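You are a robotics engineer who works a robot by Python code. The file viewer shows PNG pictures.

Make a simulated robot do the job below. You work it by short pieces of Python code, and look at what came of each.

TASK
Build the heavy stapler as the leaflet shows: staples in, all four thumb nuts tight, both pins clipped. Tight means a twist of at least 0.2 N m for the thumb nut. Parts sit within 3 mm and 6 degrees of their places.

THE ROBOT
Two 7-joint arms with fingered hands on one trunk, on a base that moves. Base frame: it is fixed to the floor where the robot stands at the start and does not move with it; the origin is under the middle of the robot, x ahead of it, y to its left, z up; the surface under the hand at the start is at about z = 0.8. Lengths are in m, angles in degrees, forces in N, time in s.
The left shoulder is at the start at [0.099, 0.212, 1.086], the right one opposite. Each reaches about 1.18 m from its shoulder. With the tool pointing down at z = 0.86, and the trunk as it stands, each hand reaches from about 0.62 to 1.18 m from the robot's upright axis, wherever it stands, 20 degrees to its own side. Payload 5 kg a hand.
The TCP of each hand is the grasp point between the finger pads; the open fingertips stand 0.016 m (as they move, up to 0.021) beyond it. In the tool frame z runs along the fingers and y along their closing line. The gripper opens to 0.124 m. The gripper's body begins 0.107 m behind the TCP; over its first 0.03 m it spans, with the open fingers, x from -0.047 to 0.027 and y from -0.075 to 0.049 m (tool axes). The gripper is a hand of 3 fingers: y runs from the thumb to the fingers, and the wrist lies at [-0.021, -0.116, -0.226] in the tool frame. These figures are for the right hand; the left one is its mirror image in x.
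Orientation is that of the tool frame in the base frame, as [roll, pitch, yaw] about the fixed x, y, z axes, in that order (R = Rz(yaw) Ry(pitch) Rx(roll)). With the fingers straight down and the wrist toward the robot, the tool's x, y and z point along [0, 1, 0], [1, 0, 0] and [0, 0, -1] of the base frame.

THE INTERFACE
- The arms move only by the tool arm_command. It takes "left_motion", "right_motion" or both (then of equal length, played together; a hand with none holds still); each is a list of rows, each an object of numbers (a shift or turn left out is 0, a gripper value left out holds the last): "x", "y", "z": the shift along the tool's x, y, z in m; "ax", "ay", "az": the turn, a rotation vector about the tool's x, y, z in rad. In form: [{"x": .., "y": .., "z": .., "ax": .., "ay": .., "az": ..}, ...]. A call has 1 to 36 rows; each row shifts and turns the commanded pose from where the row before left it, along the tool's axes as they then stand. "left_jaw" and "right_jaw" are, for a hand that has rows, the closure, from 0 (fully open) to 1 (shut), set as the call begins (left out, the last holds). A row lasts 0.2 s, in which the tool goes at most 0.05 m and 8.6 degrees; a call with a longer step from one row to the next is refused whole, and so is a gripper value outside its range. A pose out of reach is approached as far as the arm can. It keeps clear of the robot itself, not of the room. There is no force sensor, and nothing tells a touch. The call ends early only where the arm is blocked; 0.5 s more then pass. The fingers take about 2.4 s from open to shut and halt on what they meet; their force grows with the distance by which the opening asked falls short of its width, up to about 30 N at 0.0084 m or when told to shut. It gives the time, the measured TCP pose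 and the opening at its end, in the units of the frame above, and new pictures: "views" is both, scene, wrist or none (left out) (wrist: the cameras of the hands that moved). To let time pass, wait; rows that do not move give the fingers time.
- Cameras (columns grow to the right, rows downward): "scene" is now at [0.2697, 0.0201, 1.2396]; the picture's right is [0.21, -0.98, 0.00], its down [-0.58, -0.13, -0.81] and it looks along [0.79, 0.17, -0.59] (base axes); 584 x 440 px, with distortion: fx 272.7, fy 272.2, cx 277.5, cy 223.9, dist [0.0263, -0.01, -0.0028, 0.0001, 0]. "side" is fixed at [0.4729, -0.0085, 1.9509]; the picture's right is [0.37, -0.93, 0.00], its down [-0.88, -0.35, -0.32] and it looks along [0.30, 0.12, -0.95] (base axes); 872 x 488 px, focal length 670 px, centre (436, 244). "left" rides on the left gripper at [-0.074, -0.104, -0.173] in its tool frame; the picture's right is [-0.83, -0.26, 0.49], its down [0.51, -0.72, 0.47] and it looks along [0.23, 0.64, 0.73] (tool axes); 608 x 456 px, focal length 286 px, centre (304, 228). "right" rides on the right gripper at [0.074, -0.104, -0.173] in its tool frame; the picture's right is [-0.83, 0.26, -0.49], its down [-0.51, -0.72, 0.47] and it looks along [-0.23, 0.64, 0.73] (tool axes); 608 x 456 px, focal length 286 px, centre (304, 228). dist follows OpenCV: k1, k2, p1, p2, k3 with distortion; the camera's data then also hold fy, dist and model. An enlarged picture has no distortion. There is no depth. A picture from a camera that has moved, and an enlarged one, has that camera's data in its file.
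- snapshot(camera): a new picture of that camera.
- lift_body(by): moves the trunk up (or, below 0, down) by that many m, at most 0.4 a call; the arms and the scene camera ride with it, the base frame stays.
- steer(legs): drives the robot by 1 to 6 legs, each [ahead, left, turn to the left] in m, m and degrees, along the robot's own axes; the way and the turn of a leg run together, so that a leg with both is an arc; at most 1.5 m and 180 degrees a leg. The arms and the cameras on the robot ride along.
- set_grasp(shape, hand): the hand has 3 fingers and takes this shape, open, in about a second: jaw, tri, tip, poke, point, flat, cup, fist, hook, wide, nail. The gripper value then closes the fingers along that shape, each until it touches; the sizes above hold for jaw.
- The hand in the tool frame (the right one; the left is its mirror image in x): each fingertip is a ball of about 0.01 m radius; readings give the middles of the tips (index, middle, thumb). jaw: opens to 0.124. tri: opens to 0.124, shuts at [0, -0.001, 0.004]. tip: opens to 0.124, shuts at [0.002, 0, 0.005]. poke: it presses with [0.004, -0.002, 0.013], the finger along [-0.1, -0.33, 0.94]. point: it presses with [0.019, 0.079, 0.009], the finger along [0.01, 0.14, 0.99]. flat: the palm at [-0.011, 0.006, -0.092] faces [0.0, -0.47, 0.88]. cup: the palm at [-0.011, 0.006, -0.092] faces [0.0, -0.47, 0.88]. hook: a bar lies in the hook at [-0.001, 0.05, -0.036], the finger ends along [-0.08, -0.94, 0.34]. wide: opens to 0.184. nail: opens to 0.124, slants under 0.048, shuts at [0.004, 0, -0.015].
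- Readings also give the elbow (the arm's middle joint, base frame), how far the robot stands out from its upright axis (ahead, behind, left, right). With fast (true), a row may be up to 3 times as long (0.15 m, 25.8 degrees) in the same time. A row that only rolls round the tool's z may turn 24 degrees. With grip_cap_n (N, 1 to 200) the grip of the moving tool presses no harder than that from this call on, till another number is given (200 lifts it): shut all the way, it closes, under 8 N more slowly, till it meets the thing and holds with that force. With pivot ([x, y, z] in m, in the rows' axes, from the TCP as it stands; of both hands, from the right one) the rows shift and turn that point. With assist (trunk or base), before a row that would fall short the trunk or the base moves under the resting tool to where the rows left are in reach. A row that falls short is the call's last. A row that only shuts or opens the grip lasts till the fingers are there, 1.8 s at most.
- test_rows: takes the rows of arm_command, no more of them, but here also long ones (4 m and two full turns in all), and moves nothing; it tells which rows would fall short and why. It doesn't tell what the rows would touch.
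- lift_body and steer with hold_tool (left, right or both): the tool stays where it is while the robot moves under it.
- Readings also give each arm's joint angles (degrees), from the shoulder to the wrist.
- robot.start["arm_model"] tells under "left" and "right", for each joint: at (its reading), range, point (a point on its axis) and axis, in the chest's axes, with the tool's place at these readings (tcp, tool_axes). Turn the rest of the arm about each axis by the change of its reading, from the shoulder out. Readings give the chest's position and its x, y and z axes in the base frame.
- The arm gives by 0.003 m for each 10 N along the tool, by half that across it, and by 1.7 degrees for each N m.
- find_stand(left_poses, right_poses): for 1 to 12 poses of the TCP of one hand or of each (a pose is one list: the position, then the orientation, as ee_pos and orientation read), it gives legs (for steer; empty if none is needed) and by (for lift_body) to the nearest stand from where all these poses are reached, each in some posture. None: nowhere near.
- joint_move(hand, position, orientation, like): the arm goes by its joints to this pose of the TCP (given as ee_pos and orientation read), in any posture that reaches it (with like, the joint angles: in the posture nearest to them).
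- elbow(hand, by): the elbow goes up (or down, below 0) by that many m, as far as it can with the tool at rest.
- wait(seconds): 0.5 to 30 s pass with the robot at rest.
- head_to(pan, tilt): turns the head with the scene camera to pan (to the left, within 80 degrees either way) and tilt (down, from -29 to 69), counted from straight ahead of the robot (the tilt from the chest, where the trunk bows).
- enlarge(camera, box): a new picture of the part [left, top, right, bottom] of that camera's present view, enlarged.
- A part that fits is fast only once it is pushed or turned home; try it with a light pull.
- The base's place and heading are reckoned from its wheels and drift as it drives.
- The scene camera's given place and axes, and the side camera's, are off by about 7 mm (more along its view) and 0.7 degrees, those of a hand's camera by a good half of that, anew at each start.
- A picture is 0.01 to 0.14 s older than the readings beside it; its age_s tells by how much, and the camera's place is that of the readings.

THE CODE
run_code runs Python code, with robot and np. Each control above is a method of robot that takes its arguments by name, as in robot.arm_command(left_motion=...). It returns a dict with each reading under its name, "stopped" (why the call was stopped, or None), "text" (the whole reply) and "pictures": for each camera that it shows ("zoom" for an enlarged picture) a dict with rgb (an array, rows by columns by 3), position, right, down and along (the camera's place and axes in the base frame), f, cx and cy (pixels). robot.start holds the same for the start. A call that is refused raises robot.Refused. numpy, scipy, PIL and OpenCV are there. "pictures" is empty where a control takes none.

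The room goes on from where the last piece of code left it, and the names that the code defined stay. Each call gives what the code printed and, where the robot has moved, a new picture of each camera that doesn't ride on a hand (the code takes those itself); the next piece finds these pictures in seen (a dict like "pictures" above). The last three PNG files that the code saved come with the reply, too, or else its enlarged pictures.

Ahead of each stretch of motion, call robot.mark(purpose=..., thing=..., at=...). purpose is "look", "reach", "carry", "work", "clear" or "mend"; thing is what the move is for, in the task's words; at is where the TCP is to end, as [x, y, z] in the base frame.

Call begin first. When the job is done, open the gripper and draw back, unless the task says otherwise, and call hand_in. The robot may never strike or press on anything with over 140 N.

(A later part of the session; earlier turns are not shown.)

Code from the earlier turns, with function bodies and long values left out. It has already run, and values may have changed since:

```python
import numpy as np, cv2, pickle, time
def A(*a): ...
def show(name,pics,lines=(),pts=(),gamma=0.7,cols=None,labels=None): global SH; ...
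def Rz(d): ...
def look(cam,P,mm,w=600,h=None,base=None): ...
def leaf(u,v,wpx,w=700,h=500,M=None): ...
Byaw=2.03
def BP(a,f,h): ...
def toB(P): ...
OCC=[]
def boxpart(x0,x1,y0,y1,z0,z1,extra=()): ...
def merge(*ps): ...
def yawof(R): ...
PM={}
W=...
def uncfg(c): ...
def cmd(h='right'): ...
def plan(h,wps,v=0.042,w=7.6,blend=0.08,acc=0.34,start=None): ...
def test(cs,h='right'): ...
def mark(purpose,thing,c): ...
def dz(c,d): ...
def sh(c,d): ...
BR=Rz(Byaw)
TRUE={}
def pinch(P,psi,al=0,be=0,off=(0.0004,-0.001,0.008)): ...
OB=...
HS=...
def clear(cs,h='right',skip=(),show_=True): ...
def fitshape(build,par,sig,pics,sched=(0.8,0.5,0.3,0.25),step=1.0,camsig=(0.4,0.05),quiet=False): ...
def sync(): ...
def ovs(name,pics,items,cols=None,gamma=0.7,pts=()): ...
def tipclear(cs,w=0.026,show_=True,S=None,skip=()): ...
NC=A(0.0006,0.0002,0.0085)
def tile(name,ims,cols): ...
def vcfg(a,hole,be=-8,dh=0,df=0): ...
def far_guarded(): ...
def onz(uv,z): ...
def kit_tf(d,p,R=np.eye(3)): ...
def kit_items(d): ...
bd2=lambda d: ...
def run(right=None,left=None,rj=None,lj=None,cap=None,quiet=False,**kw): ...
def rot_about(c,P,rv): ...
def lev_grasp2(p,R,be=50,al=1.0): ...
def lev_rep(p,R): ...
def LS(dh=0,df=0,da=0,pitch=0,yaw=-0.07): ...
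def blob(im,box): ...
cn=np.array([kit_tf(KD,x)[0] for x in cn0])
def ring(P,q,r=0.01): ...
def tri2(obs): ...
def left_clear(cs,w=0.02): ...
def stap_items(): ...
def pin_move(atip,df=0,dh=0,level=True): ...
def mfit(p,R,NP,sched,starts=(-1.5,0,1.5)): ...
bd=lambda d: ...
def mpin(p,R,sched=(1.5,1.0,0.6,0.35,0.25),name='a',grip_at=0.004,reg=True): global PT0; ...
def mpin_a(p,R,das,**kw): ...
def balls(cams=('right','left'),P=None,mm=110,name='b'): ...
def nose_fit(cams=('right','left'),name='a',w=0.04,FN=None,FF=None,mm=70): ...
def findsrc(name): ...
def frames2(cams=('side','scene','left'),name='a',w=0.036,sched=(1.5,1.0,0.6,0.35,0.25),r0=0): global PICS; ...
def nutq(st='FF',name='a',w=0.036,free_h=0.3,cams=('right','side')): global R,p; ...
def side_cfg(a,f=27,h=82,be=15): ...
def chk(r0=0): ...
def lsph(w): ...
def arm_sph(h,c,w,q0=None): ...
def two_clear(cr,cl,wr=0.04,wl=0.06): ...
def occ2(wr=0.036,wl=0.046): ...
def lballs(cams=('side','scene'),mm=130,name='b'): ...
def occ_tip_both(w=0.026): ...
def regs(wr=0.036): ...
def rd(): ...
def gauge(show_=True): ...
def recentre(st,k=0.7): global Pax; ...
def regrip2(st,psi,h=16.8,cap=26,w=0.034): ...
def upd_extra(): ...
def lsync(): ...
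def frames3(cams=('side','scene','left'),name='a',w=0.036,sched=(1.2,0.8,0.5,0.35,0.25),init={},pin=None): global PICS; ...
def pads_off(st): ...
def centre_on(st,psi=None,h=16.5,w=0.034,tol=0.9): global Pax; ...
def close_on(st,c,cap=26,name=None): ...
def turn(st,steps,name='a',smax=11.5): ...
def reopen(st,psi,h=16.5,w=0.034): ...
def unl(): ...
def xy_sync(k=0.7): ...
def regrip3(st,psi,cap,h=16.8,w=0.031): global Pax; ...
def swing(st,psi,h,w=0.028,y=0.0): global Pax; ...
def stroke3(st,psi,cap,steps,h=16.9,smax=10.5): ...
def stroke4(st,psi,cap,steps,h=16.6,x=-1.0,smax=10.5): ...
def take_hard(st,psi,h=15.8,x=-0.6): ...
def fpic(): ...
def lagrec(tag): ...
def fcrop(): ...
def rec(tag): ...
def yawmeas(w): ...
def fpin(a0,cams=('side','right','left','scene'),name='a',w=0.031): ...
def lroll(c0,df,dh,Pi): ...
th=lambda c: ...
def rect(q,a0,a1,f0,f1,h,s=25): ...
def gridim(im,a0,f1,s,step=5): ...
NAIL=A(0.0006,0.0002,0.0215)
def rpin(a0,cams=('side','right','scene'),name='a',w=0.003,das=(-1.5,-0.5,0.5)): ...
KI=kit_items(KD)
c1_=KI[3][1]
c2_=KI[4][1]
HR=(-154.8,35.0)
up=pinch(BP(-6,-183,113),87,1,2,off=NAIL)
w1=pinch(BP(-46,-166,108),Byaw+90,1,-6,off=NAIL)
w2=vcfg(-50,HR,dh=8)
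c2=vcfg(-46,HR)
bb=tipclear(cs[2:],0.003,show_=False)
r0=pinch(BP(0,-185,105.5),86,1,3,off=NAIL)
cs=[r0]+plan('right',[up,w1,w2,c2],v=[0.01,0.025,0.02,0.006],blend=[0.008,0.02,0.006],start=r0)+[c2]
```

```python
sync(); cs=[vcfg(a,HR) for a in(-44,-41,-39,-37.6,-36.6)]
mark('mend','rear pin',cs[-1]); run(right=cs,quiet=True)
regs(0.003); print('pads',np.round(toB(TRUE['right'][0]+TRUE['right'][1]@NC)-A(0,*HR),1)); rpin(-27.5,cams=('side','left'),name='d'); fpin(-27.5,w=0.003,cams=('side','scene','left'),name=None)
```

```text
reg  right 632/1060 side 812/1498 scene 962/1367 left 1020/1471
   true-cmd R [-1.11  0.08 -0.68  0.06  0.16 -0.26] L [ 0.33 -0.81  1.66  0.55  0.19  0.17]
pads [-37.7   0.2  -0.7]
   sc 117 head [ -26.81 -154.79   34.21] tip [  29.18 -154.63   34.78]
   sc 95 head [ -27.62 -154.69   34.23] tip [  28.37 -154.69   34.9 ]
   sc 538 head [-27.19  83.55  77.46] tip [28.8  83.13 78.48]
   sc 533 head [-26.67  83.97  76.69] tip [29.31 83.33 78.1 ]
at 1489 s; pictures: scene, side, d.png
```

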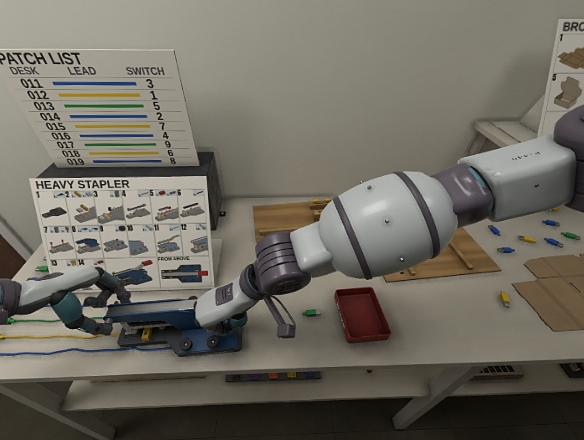

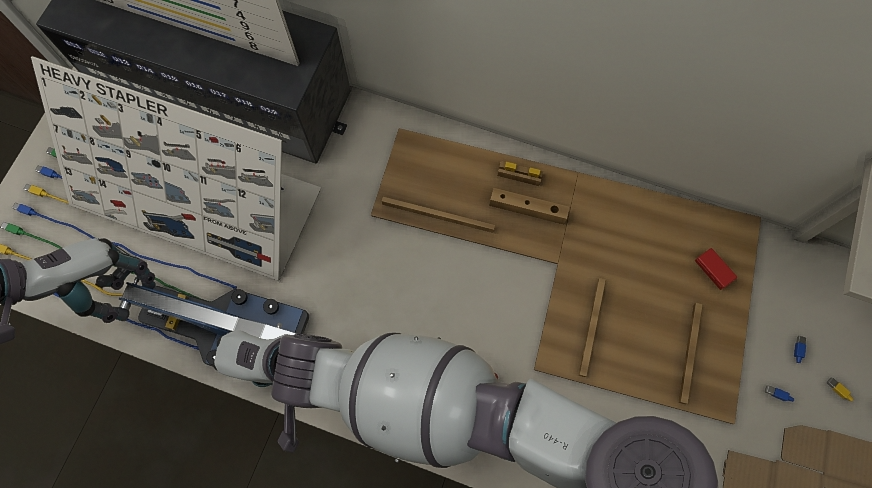

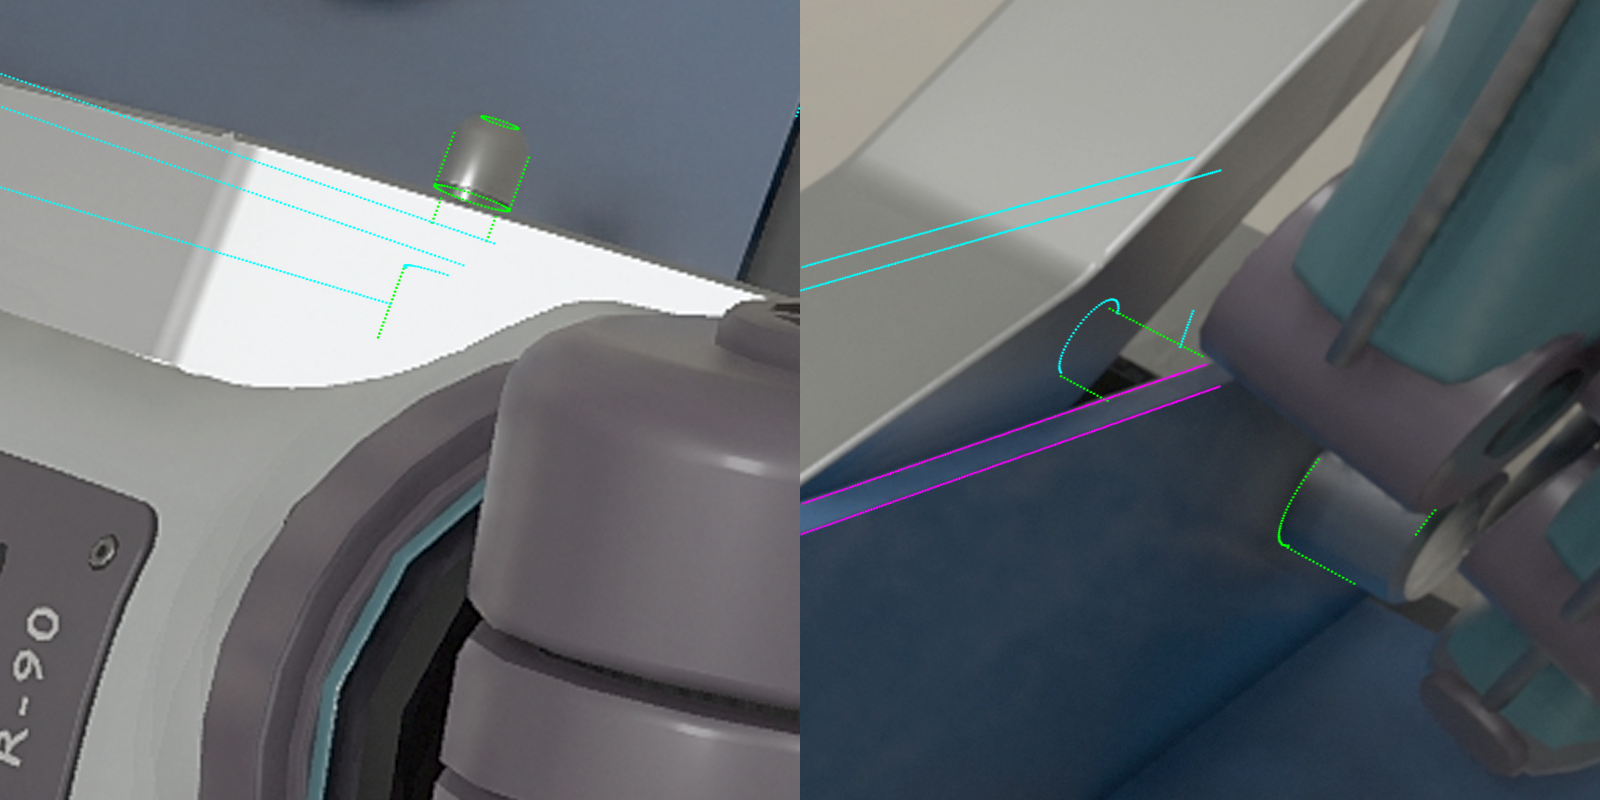

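```python
print(findsrc('leaf'))
tile('a',[leaf(215,745,90,800,700),leaf(115,820,90,800,700)],2)
tile('b',[leaf(690,850,420,1600,900)],1)
tile('c',[leaf(1130,870,420,1600,900)],1)
```

```text
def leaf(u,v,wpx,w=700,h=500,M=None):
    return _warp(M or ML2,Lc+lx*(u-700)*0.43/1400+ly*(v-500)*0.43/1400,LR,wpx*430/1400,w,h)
at 1489 s; pictures: a.png, b.png, c.png
```

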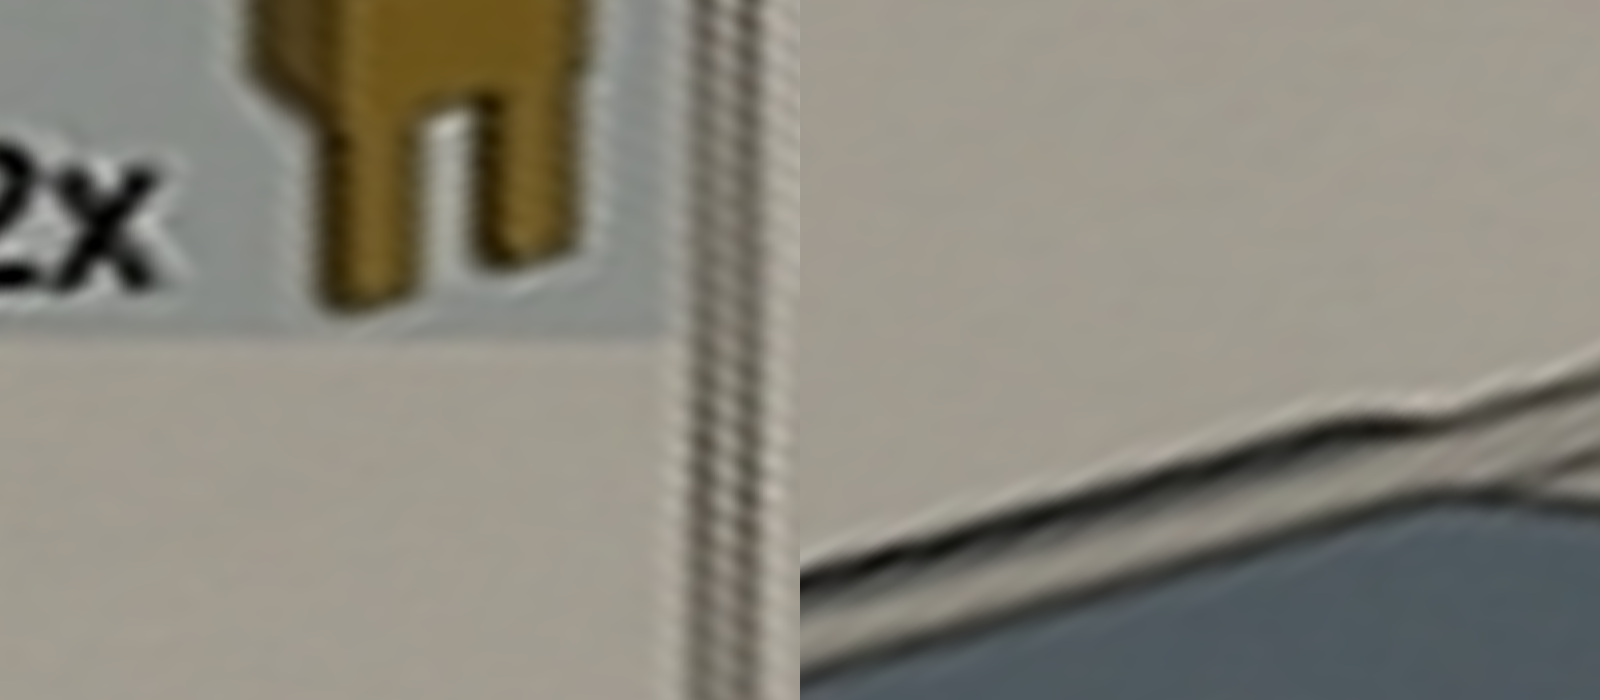

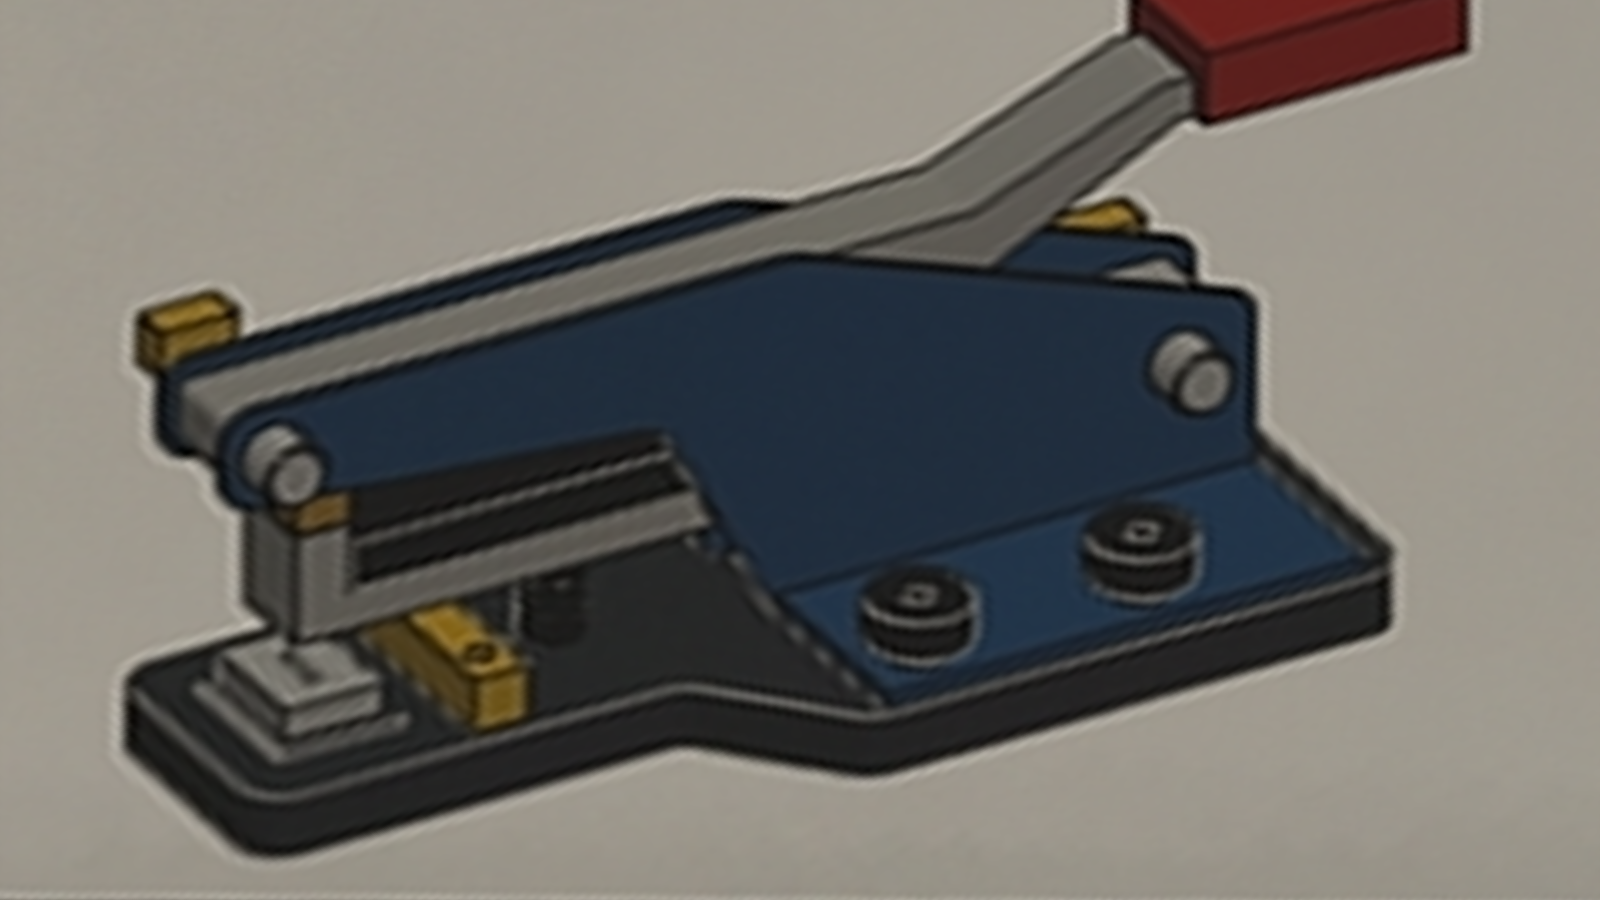

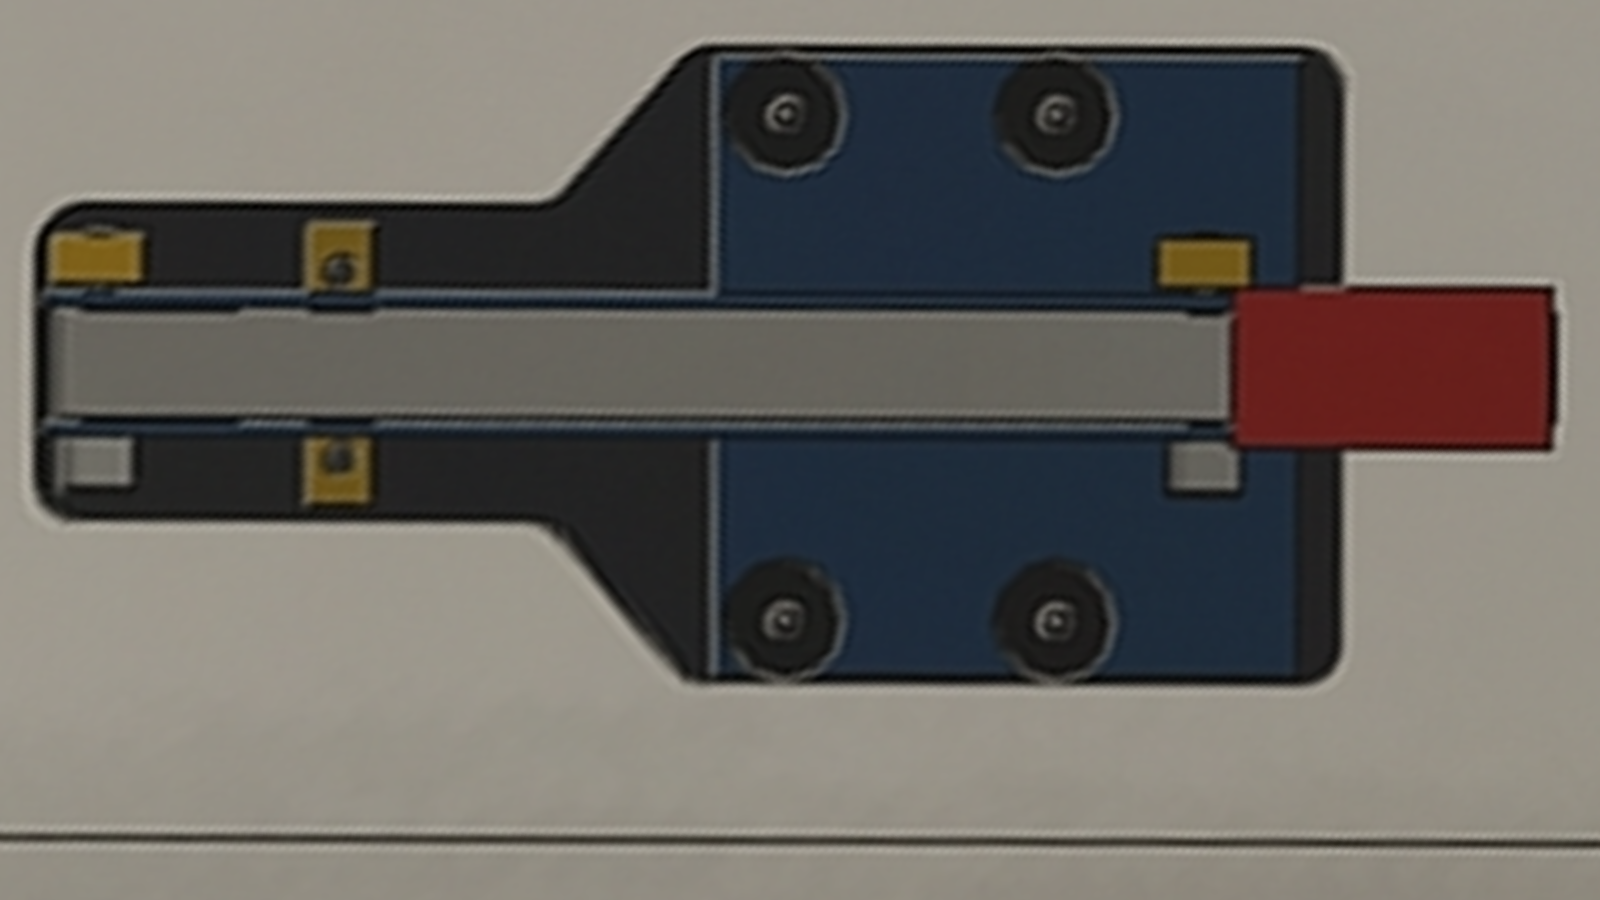

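```python
tile('a',[leaf(222,712,80,800,800),leaf(75,830,60,800,800)],2)
ims=[look('side',(c1_+c2_)/2,70,1200,600),look('scene',(c1_+c2_)/2,70,1200,600)]
tile('b',ims,1)
```

```text
at 1489 s; pictures: a.png, b.png
```

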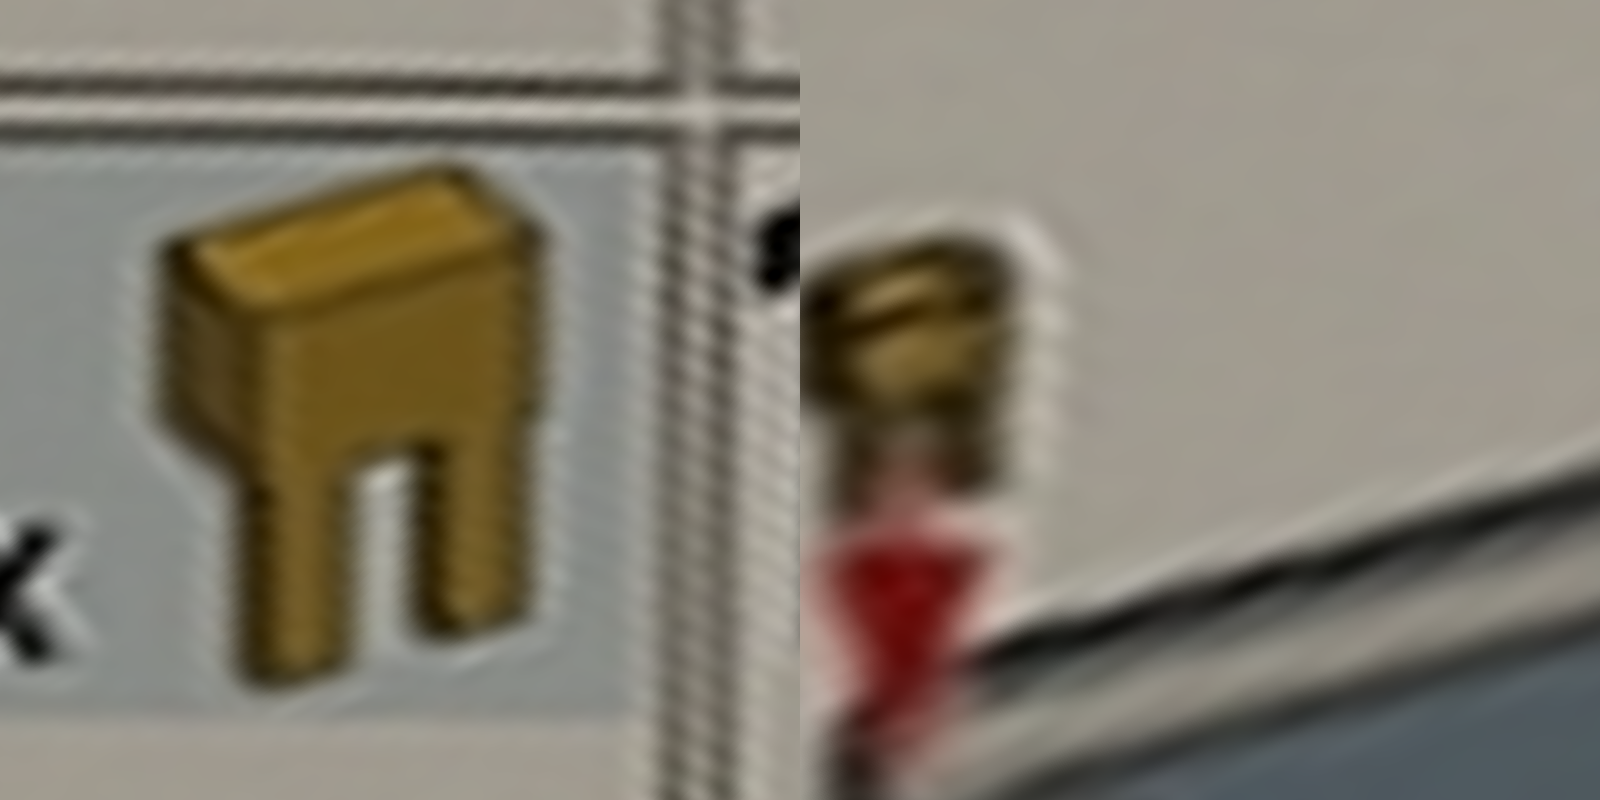

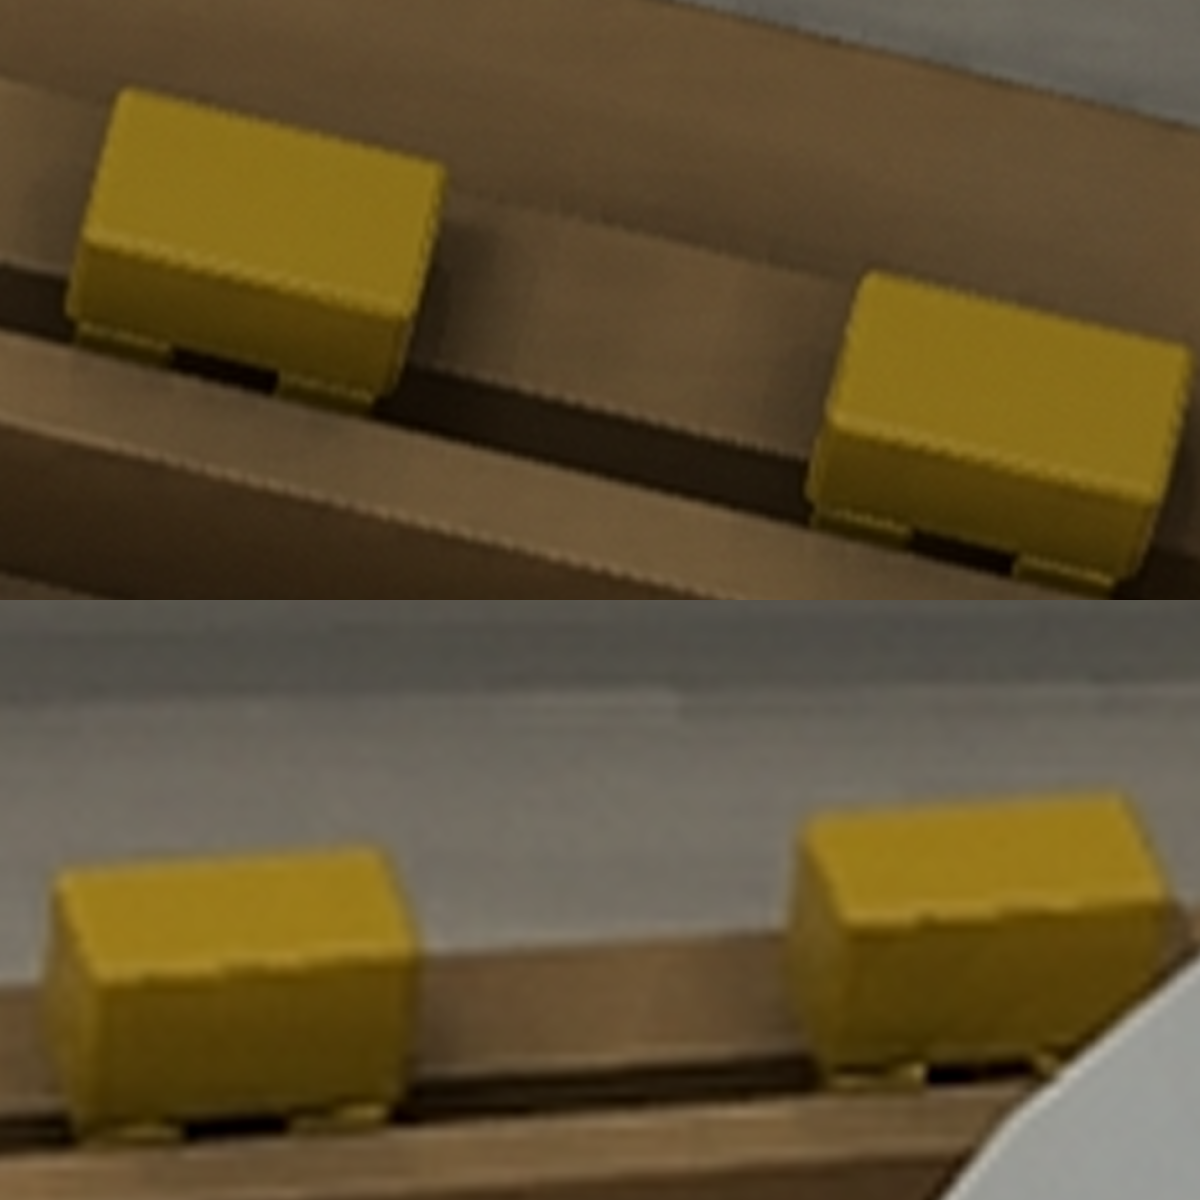

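```python
for n in ['boxpart','merge','solid','clear','arm_sph','take','held','inhand','tool_for','fit','fitshape','ovs','jaw_for','go','plate_d','tcp_from','bigpic']:
    print(findsrc(n))
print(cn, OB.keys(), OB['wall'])
```

```text
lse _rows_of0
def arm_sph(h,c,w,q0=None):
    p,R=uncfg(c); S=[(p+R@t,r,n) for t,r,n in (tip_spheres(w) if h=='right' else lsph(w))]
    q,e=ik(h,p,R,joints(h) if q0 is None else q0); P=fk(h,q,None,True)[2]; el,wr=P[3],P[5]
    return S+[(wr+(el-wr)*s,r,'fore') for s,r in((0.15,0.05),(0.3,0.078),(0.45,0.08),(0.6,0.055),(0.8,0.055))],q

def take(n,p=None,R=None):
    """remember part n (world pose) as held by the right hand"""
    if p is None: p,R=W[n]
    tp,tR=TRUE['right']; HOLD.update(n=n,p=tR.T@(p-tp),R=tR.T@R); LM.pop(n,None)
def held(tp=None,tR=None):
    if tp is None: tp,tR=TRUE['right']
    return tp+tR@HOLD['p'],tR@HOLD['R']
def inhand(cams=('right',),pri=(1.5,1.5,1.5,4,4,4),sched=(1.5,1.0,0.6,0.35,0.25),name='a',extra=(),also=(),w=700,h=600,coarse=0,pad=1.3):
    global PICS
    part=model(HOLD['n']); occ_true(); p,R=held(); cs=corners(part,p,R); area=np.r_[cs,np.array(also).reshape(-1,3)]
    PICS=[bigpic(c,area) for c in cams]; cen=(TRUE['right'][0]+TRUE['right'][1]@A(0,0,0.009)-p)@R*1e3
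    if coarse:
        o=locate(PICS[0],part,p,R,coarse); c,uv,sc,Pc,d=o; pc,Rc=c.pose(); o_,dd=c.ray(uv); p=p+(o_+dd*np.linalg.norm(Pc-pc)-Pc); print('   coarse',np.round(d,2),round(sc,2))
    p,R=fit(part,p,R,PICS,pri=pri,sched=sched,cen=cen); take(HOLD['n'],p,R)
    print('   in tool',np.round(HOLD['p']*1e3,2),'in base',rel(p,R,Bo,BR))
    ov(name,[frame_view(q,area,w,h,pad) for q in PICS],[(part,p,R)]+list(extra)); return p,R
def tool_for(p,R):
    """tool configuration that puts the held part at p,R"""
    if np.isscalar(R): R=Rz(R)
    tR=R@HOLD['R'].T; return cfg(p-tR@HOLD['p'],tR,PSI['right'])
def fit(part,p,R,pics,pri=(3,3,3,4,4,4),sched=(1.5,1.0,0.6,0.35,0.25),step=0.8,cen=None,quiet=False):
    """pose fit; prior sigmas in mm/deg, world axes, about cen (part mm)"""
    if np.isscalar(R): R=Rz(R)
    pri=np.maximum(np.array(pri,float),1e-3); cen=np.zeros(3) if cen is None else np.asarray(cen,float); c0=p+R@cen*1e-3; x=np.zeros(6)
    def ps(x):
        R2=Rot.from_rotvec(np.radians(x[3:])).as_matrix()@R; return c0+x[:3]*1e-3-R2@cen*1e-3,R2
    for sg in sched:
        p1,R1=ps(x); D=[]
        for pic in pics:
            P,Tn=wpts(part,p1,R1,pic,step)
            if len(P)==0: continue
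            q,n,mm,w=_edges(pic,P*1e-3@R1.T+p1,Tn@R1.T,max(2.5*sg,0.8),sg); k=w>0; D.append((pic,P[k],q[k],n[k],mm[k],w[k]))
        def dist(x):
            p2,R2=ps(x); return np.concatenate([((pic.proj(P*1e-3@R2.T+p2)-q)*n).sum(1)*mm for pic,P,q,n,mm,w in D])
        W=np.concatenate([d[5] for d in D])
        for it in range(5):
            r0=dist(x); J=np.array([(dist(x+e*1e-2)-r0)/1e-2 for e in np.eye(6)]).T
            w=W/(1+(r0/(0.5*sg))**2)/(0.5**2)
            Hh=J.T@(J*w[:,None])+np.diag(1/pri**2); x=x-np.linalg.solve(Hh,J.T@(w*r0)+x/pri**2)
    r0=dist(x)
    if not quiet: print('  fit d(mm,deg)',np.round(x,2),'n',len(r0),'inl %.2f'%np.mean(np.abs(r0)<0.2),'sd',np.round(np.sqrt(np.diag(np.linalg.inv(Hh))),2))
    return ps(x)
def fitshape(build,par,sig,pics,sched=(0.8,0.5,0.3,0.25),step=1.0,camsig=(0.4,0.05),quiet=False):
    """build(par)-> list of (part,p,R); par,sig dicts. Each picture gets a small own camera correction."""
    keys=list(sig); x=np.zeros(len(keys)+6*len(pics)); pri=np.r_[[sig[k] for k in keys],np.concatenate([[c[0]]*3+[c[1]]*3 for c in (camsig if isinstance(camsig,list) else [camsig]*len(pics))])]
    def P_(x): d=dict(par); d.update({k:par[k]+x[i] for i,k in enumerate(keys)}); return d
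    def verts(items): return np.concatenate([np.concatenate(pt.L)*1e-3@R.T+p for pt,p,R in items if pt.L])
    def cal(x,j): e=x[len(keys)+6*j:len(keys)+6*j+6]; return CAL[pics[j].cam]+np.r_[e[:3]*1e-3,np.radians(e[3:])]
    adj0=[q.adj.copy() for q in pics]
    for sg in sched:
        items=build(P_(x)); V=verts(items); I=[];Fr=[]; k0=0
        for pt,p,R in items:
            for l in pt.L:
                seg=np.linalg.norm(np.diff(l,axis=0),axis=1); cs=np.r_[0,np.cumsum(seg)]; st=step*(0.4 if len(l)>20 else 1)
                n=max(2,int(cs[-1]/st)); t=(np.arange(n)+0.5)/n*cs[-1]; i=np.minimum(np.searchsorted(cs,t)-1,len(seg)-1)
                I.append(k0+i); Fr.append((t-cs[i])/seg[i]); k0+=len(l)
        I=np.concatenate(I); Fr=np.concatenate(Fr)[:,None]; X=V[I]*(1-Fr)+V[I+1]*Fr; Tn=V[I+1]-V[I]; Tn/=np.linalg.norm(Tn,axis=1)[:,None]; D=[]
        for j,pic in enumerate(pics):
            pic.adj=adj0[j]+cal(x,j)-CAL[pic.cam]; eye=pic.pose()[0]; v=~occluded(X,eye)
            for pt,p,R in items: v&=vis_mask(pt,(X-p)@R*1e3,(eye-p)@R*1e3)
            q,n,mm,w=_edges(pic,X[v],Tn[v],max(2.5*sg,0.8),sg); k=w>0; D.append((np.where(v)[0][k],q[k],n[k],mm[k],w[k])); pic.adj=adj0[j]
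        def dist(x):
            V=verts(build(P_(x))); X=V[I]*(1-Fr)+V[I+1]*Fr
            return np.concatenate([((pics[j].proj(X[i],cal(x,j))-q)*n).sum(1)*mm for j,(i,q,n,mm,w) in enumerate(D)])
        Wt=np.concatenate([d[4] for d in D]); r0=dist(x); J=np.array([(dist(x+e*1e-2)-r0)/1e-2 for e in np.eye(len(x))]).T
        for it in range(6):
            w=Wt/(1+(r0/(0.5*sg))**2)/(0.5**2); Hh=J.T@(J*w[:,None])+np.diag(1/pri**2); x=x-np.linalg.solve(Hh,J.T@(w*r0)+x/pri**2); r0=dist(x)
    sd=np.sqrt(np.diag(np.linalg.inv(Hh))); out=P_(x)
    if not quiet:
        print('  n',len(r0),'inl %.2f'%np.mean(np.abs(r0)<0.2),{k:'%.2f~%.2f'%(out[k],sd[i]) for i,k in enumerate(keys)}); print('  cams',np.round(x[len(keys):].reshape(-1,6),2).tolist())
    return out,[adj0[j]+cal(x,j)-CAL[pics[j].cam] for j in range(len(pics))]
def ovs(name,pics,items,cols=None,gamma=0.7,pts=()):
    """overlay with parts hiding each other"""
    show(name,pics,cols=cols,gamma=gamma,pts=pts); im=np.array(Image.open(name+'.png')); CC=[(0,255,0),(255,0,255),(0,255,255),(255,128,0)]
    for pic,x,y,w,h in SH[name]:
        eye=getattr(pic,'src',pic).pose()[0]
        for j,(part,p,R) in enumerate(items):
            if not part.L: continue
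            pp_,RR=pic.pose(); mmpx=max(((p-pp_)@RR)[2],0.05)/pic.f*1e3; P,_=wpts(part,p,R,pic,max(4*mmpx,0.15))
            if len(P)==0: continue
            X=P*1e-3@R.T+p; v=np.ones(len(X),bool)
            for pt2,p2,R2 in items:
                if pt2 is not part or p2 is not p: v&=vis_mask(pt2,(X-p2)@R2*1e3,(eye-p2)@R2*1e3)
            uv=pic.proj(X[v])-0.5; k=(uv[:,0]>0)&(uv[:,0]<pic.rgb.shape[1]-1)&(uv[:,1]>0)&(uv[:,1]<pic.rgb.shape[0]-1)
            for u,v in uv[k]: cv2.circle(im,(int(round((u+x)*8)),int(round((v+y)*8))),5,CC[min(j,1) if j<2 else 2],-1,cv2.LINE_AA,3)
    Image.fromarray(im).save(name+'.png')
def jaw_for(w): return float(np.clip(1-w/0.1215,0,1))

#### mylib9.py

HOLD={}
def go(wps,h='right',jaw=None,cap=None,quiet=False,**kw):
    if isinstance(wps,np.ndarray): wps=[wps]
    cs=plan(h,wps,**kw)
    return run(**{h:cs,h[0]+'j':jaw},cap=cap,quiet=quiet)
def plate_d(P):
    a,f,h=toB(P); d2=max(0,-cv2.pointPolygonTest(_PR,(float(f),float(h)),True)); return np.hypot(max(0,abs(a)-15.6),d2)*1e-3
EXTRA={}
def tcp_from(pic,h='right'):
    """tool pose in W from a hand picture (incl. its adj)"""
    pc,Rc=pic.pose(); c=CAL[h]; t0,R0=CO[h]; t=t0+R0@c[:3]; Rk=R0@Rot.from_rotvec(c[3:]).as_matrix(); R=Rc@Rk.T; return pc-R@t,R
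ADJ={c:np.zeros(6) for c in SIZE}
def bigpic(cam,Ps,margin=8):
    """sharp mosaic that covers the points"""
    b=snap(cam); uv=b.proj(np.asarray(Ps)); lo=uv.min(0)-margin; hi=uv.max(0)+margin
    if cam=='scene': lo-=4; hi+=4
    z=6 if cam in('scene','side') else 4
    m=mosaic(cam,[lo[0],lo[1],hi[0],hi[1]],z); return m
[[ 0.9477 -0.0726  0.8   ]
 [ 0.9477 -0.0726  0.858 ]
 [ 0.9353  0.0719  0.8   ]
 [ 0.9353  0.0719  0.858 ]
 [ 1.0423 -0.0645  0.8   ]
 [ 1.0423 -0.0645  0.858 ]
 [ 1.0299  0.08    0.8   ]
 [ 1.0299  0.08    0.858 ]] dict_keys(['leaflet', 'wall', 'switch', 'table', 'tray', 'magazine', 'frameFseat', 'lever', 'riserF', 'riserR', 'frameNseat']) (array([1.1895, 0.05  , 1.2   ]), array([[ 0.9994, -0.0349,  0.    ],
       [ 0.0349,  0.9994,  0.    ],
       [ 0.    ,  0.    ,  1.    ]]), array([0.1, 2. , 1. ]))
at 1489 s; pictures: none, as the robot has not moved
```

```python
for n in ['boxpart','merge','clear']: print(findsrc(n)[:1300])
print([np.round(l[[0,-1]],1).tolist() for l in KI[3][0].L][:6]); print([np.round(np.array([np.concatenate(KI[k][0].L).min(0),np.concatenate(KI[k][0].L).max(0)]),1).tolist() for k in(0,1,2,3)])
```

```text
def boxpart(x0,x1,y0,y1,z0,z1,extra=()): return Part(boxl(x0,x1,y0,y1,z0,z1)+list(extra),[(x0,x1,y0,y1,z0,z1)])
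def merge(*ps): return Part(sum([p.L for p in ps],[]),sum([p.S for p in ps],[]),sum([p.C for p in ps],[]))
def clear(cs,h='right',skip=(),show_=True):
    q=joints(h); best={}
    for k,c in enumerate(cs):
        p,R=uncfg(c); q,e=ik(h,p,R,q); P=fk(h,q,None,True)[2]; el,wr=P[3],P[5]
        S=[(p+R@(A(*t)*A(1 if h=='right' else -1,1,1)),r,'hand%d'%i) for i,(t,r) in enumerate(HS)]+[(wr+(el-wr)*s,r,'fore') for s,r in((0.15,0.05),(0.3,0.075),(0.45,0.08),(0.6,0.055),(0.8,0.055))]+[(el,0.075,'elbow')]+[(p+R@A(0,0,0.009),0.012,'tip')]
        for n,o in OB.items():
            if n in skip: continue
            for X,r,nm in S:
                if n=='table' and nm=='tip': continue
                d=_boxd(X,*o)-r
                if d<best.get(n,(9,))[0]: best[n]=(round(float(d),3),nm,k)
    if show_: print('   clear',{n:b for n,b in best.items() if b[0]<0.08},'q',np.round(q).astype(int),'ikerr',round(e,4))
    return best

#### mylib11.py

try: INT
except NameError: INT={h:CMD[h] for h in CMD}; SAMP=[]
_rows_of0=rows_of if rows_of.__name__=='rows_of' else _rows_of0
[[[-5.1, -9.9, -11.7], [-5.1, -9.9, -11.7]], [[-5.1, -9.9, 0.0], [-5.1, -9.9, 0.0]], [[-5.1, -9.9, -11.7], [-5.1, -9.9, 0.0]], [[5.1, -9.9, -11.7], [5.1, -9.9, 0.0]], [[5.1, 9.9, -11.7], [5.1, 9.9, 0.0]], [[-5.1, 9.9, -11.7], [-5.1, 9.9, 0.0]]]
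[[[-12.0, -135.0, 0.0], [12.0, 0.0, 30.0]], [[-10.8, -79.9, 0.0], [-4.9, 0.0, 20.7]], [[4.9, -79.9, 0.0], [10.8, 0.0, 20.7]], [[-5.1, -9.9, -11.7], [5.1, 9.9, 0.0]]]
at 1489 s; pictures: none, as the robot has not moved
```

```python
CD=dict(hx=5.1,hy=9.85,hz=11.8,lt=3.0,li=3.15,lo=9.0,L=26.0)
def clip_part(d=None):
    d=dict(CD,**(d or {})); x0=-d['hx']
    return merge(boxpart(x0,d['hx'],-d['hy'],d['hy'],-d['hz'],0),boxpart(x0,x0+d['lt'],d['li'],d['lo'],-d['L'],-d['hz']),boxpart(x0,x0+d['lt'],-d['lo'],-d['li'],-d['L'],-d['hz']))
PM['clip']=clip_part()
OCC[:]=[]; hp,hR=KI[1][1],KI[1][2]
qs=[look('side',(c1_+c2_)/2+A(-0.02,0,-0.01),170,1700,1500)]
def bd(d):
    P=hp+A(d['x'],d['y'],0)*1e-3; R=hR@Rz(d['r'])
    return [(PM['clip'],c1_+A(d['x1'],d['y1'],0)*1e-3,KI[3][2]@Rz(d['r1'])),(PM['clip'],c2_+A(d['x2'],d['y2'],0)*1e-3,KI[4][2]@Rz(d['r2'])),
            (boxpart(-10.8,d['s0'],-79.9,0,0,20.7),P,R),(boxpart(d['s1'],10.8,-79.9,0,0,20.7),P,R),(KI[0][0],KI[0][1]+A(d['x0'],d['y0'],0)*1e-3,KI[0][2]@Rz(d['r0']))]
par=dict(x=0.,y=0.,r=0.,x1=0.,y1=0.,r1=0.,x2=0.,y2=0.,r2=0.,s0=-4.9,s1=-0.5,x0=0.,y0=0.,r0=0.)
o,ad=fitshape(bd,par,{k:(1.0 if k[0]!='r' else 1.0) for k in par},qs,sched=(1.5,1.0,0.6,0.35,0.25),step=0.5,camsig=[(0.01,0.001)])
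it=bd(o); ovs('a',[qs[0].around((c1_+c2_)/2,100,1500,900)],it)
```

```text
n 2401 inl 0.90 {'x': '0.38~0.06', 'y': '-0.05~0.05', 'r': '0.04~0.06', 'x1': '0.99~0.07', 'y1': '-1.59~0.05', 'r1': '-0.06~0.39', 'x2': '1.02~0.06', 'y2': '-2.28~0.06', 'r2': '0.05~0.41', 's0': '-5.01~0.06', 's1': '-0.85~0.07', 'x0': '0.37~0.05', 'y0': '0.07~0.06', 'r0': '-0.01~0.03'}
  cams [[-0.0, 0.0, 0.0, -0.0, -0.0, -0.0]]
at 1489 s; pictures: a.png
```

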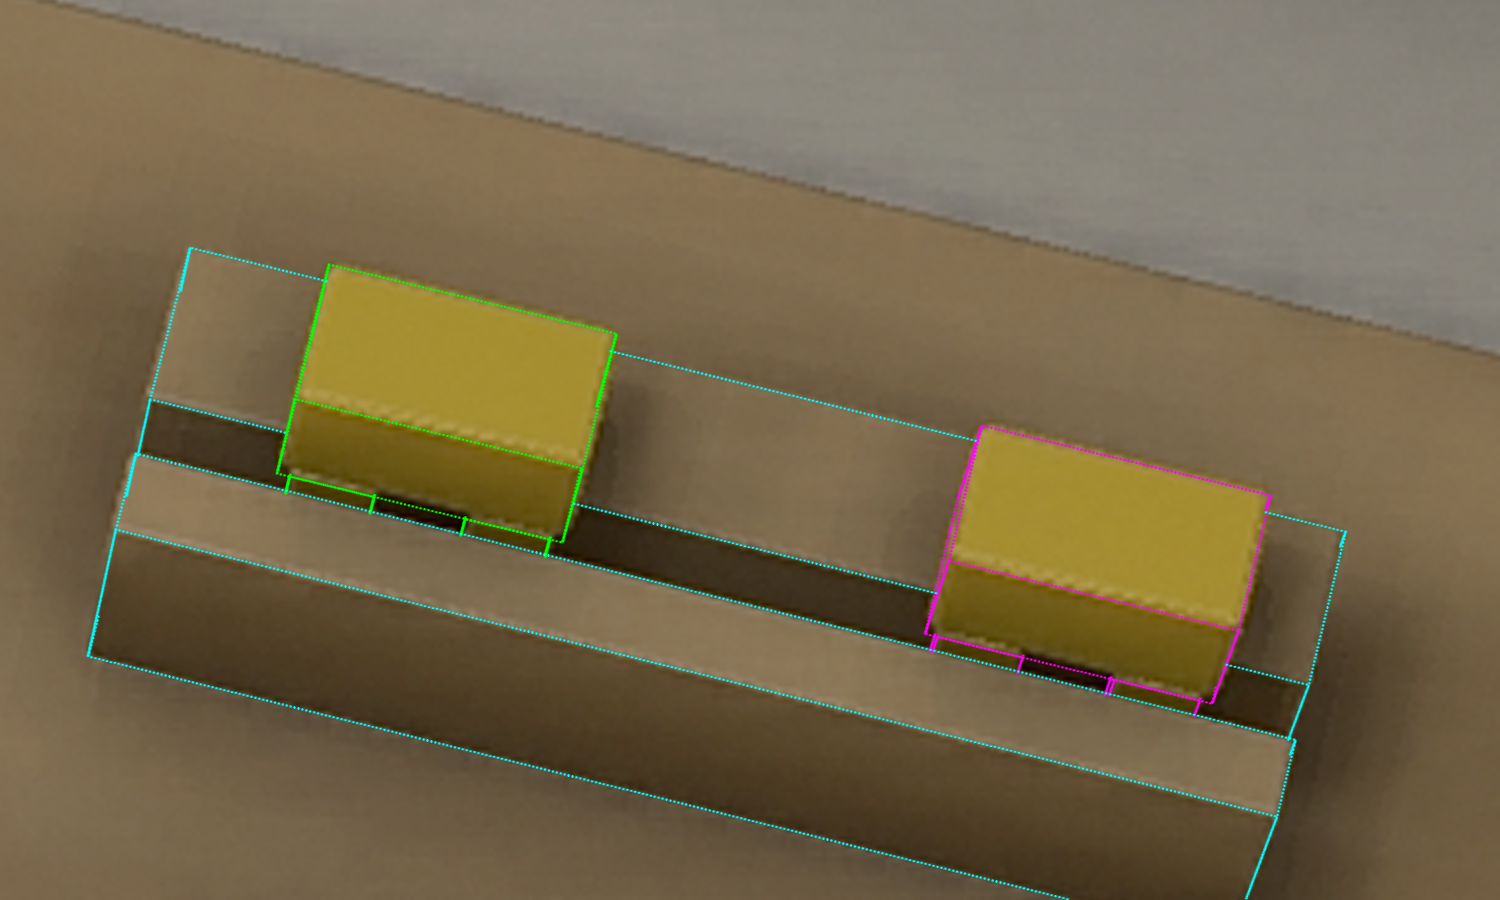

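```python
CL=[it[0][1:],it[1][1:]]; HOLDER=it[2:]; CD['L']=27.5; PM['clip']=clip_part(); W['clip1']=CL[0]; W['clip2']=CL[1]
PSC=yawof(CL[0][1])+90; print(CL,PSC)
def clip_cfg(P,dz_,be,dx=0.5,dy=0.0): return pinch(P+Rz(PSC-90)@A(dx,dy,dz_)*1e-3,PSC,1,be,off=NC)
c_=cmd(); b0=sh(c_,BR@A(-0.009,0,0.003)); b1=sh(c_,BR@A(-0.012,-0.004,0.105)); b1[5]=-7
hv=clip_cfg(CL[0][0],19,-7); mid=A(0.72,0.21,0.985,96,1,-7); pre=dz(hv,0.06)
cs=plan('right',[b0,b1,mid,pre,hv],v=[0.008,0.03,0.042,0.042,0.02],blend=[0.006,0.03,0.06,0.04])+[hv]
bb=tipclear(cs[1:],0.025,show_=False); print({k:v for k,v in bb.items() if v[0]<30},len(cs)); clear(cs[1:]); clear([clip_cfg(CL[0][0],0.5,-7)]); print(test(cs,'right')['text'][:200]); print(HS)
```

```text
[(array([1.0191, 0.0537, 0.8324]), array([[ 0.9931, -0.1174,  0.    ],
       [ 0.1174,  0.9931,  0.    ],
       [ 0.    ,  0.    ,  1.    ]])), (array([1.0241, 0.0093, 0.8324]), array([[ 0.9932, -0.1165,  0.    ],
       [ 0.1165,  0.9932,  0.    ],
       [ 0.    ,  0.    ,  1.    ]]))] 96.74484366764251
{'plates': (19.1, 'th tip', 0), 'clips': (8.9, 'th tip', 22), 'wall': (6.9, 'wrist', 22), 'nutB': (17.6, 'ix tip', 0), 'lever': (18.3, 'mi pip', 0), 'handle': (10.4, 'mi pip', 0), 'pin2': (14.5, 'th tip', 0), 'pin2h': (10.8, 'th tip', 0)} 24
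   clear {'wall': (0.007, 'hand0', 22), 'magazine': (0.022, 'tip', 0), 'frameFseat': (0.044, 'tip', 0), 'lever': (0.015, 'hand6', 0), 'frameNseat': (0.016, 'tip', 0)} q [ 105   12  -97   19  136  -74 -102] ikerr 0.022
   clear {'wall': (0.007, 'hand0', 0), 'table': (0.071, 'hand7', 0)} q [ 104   12  -97   19  137  -73 -103] ikerr 0.0255
24 rows: right hand would fall short: row 20, 21, 23 (row 20: the arm is stretched; short by 0.016 m and 0.0 degrees; the last pose is in reach with the trunk moved by -0.1 m; with assist the robot looks for a place from which the rows are in reach)
right fingertips at the last pose, as now bent (base frame): [[1.011, 0.058, 0.856], [1.019, 0.05, 0.933], [1.017, 0.046, 0.858]]
right hand would fall short: row 20, 21, 23 (row 20: the arm is stretched; short by 0.016 m and 0.0 degrees; the last pose is in reach with the trunk moved by -0.1 m; with assist the robot looks for a
[((-0.021, -0.116, -0.226), 0.06), ((-0.02, -0.075, -0.165), 0.04), ((0.074, -0.104, -0.173), 0.025), ((-0.005, 0.02, -0.09), 0.035), ((-0.005, -0.03, -0.12), 0.038), ((0, -0.05, -0.075), 0.022), ((0, 0.045, -0.045), 0.02), ((0, -0.04, -0.04), 0.015)]
at 1489 s; pictures: scene, side
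```

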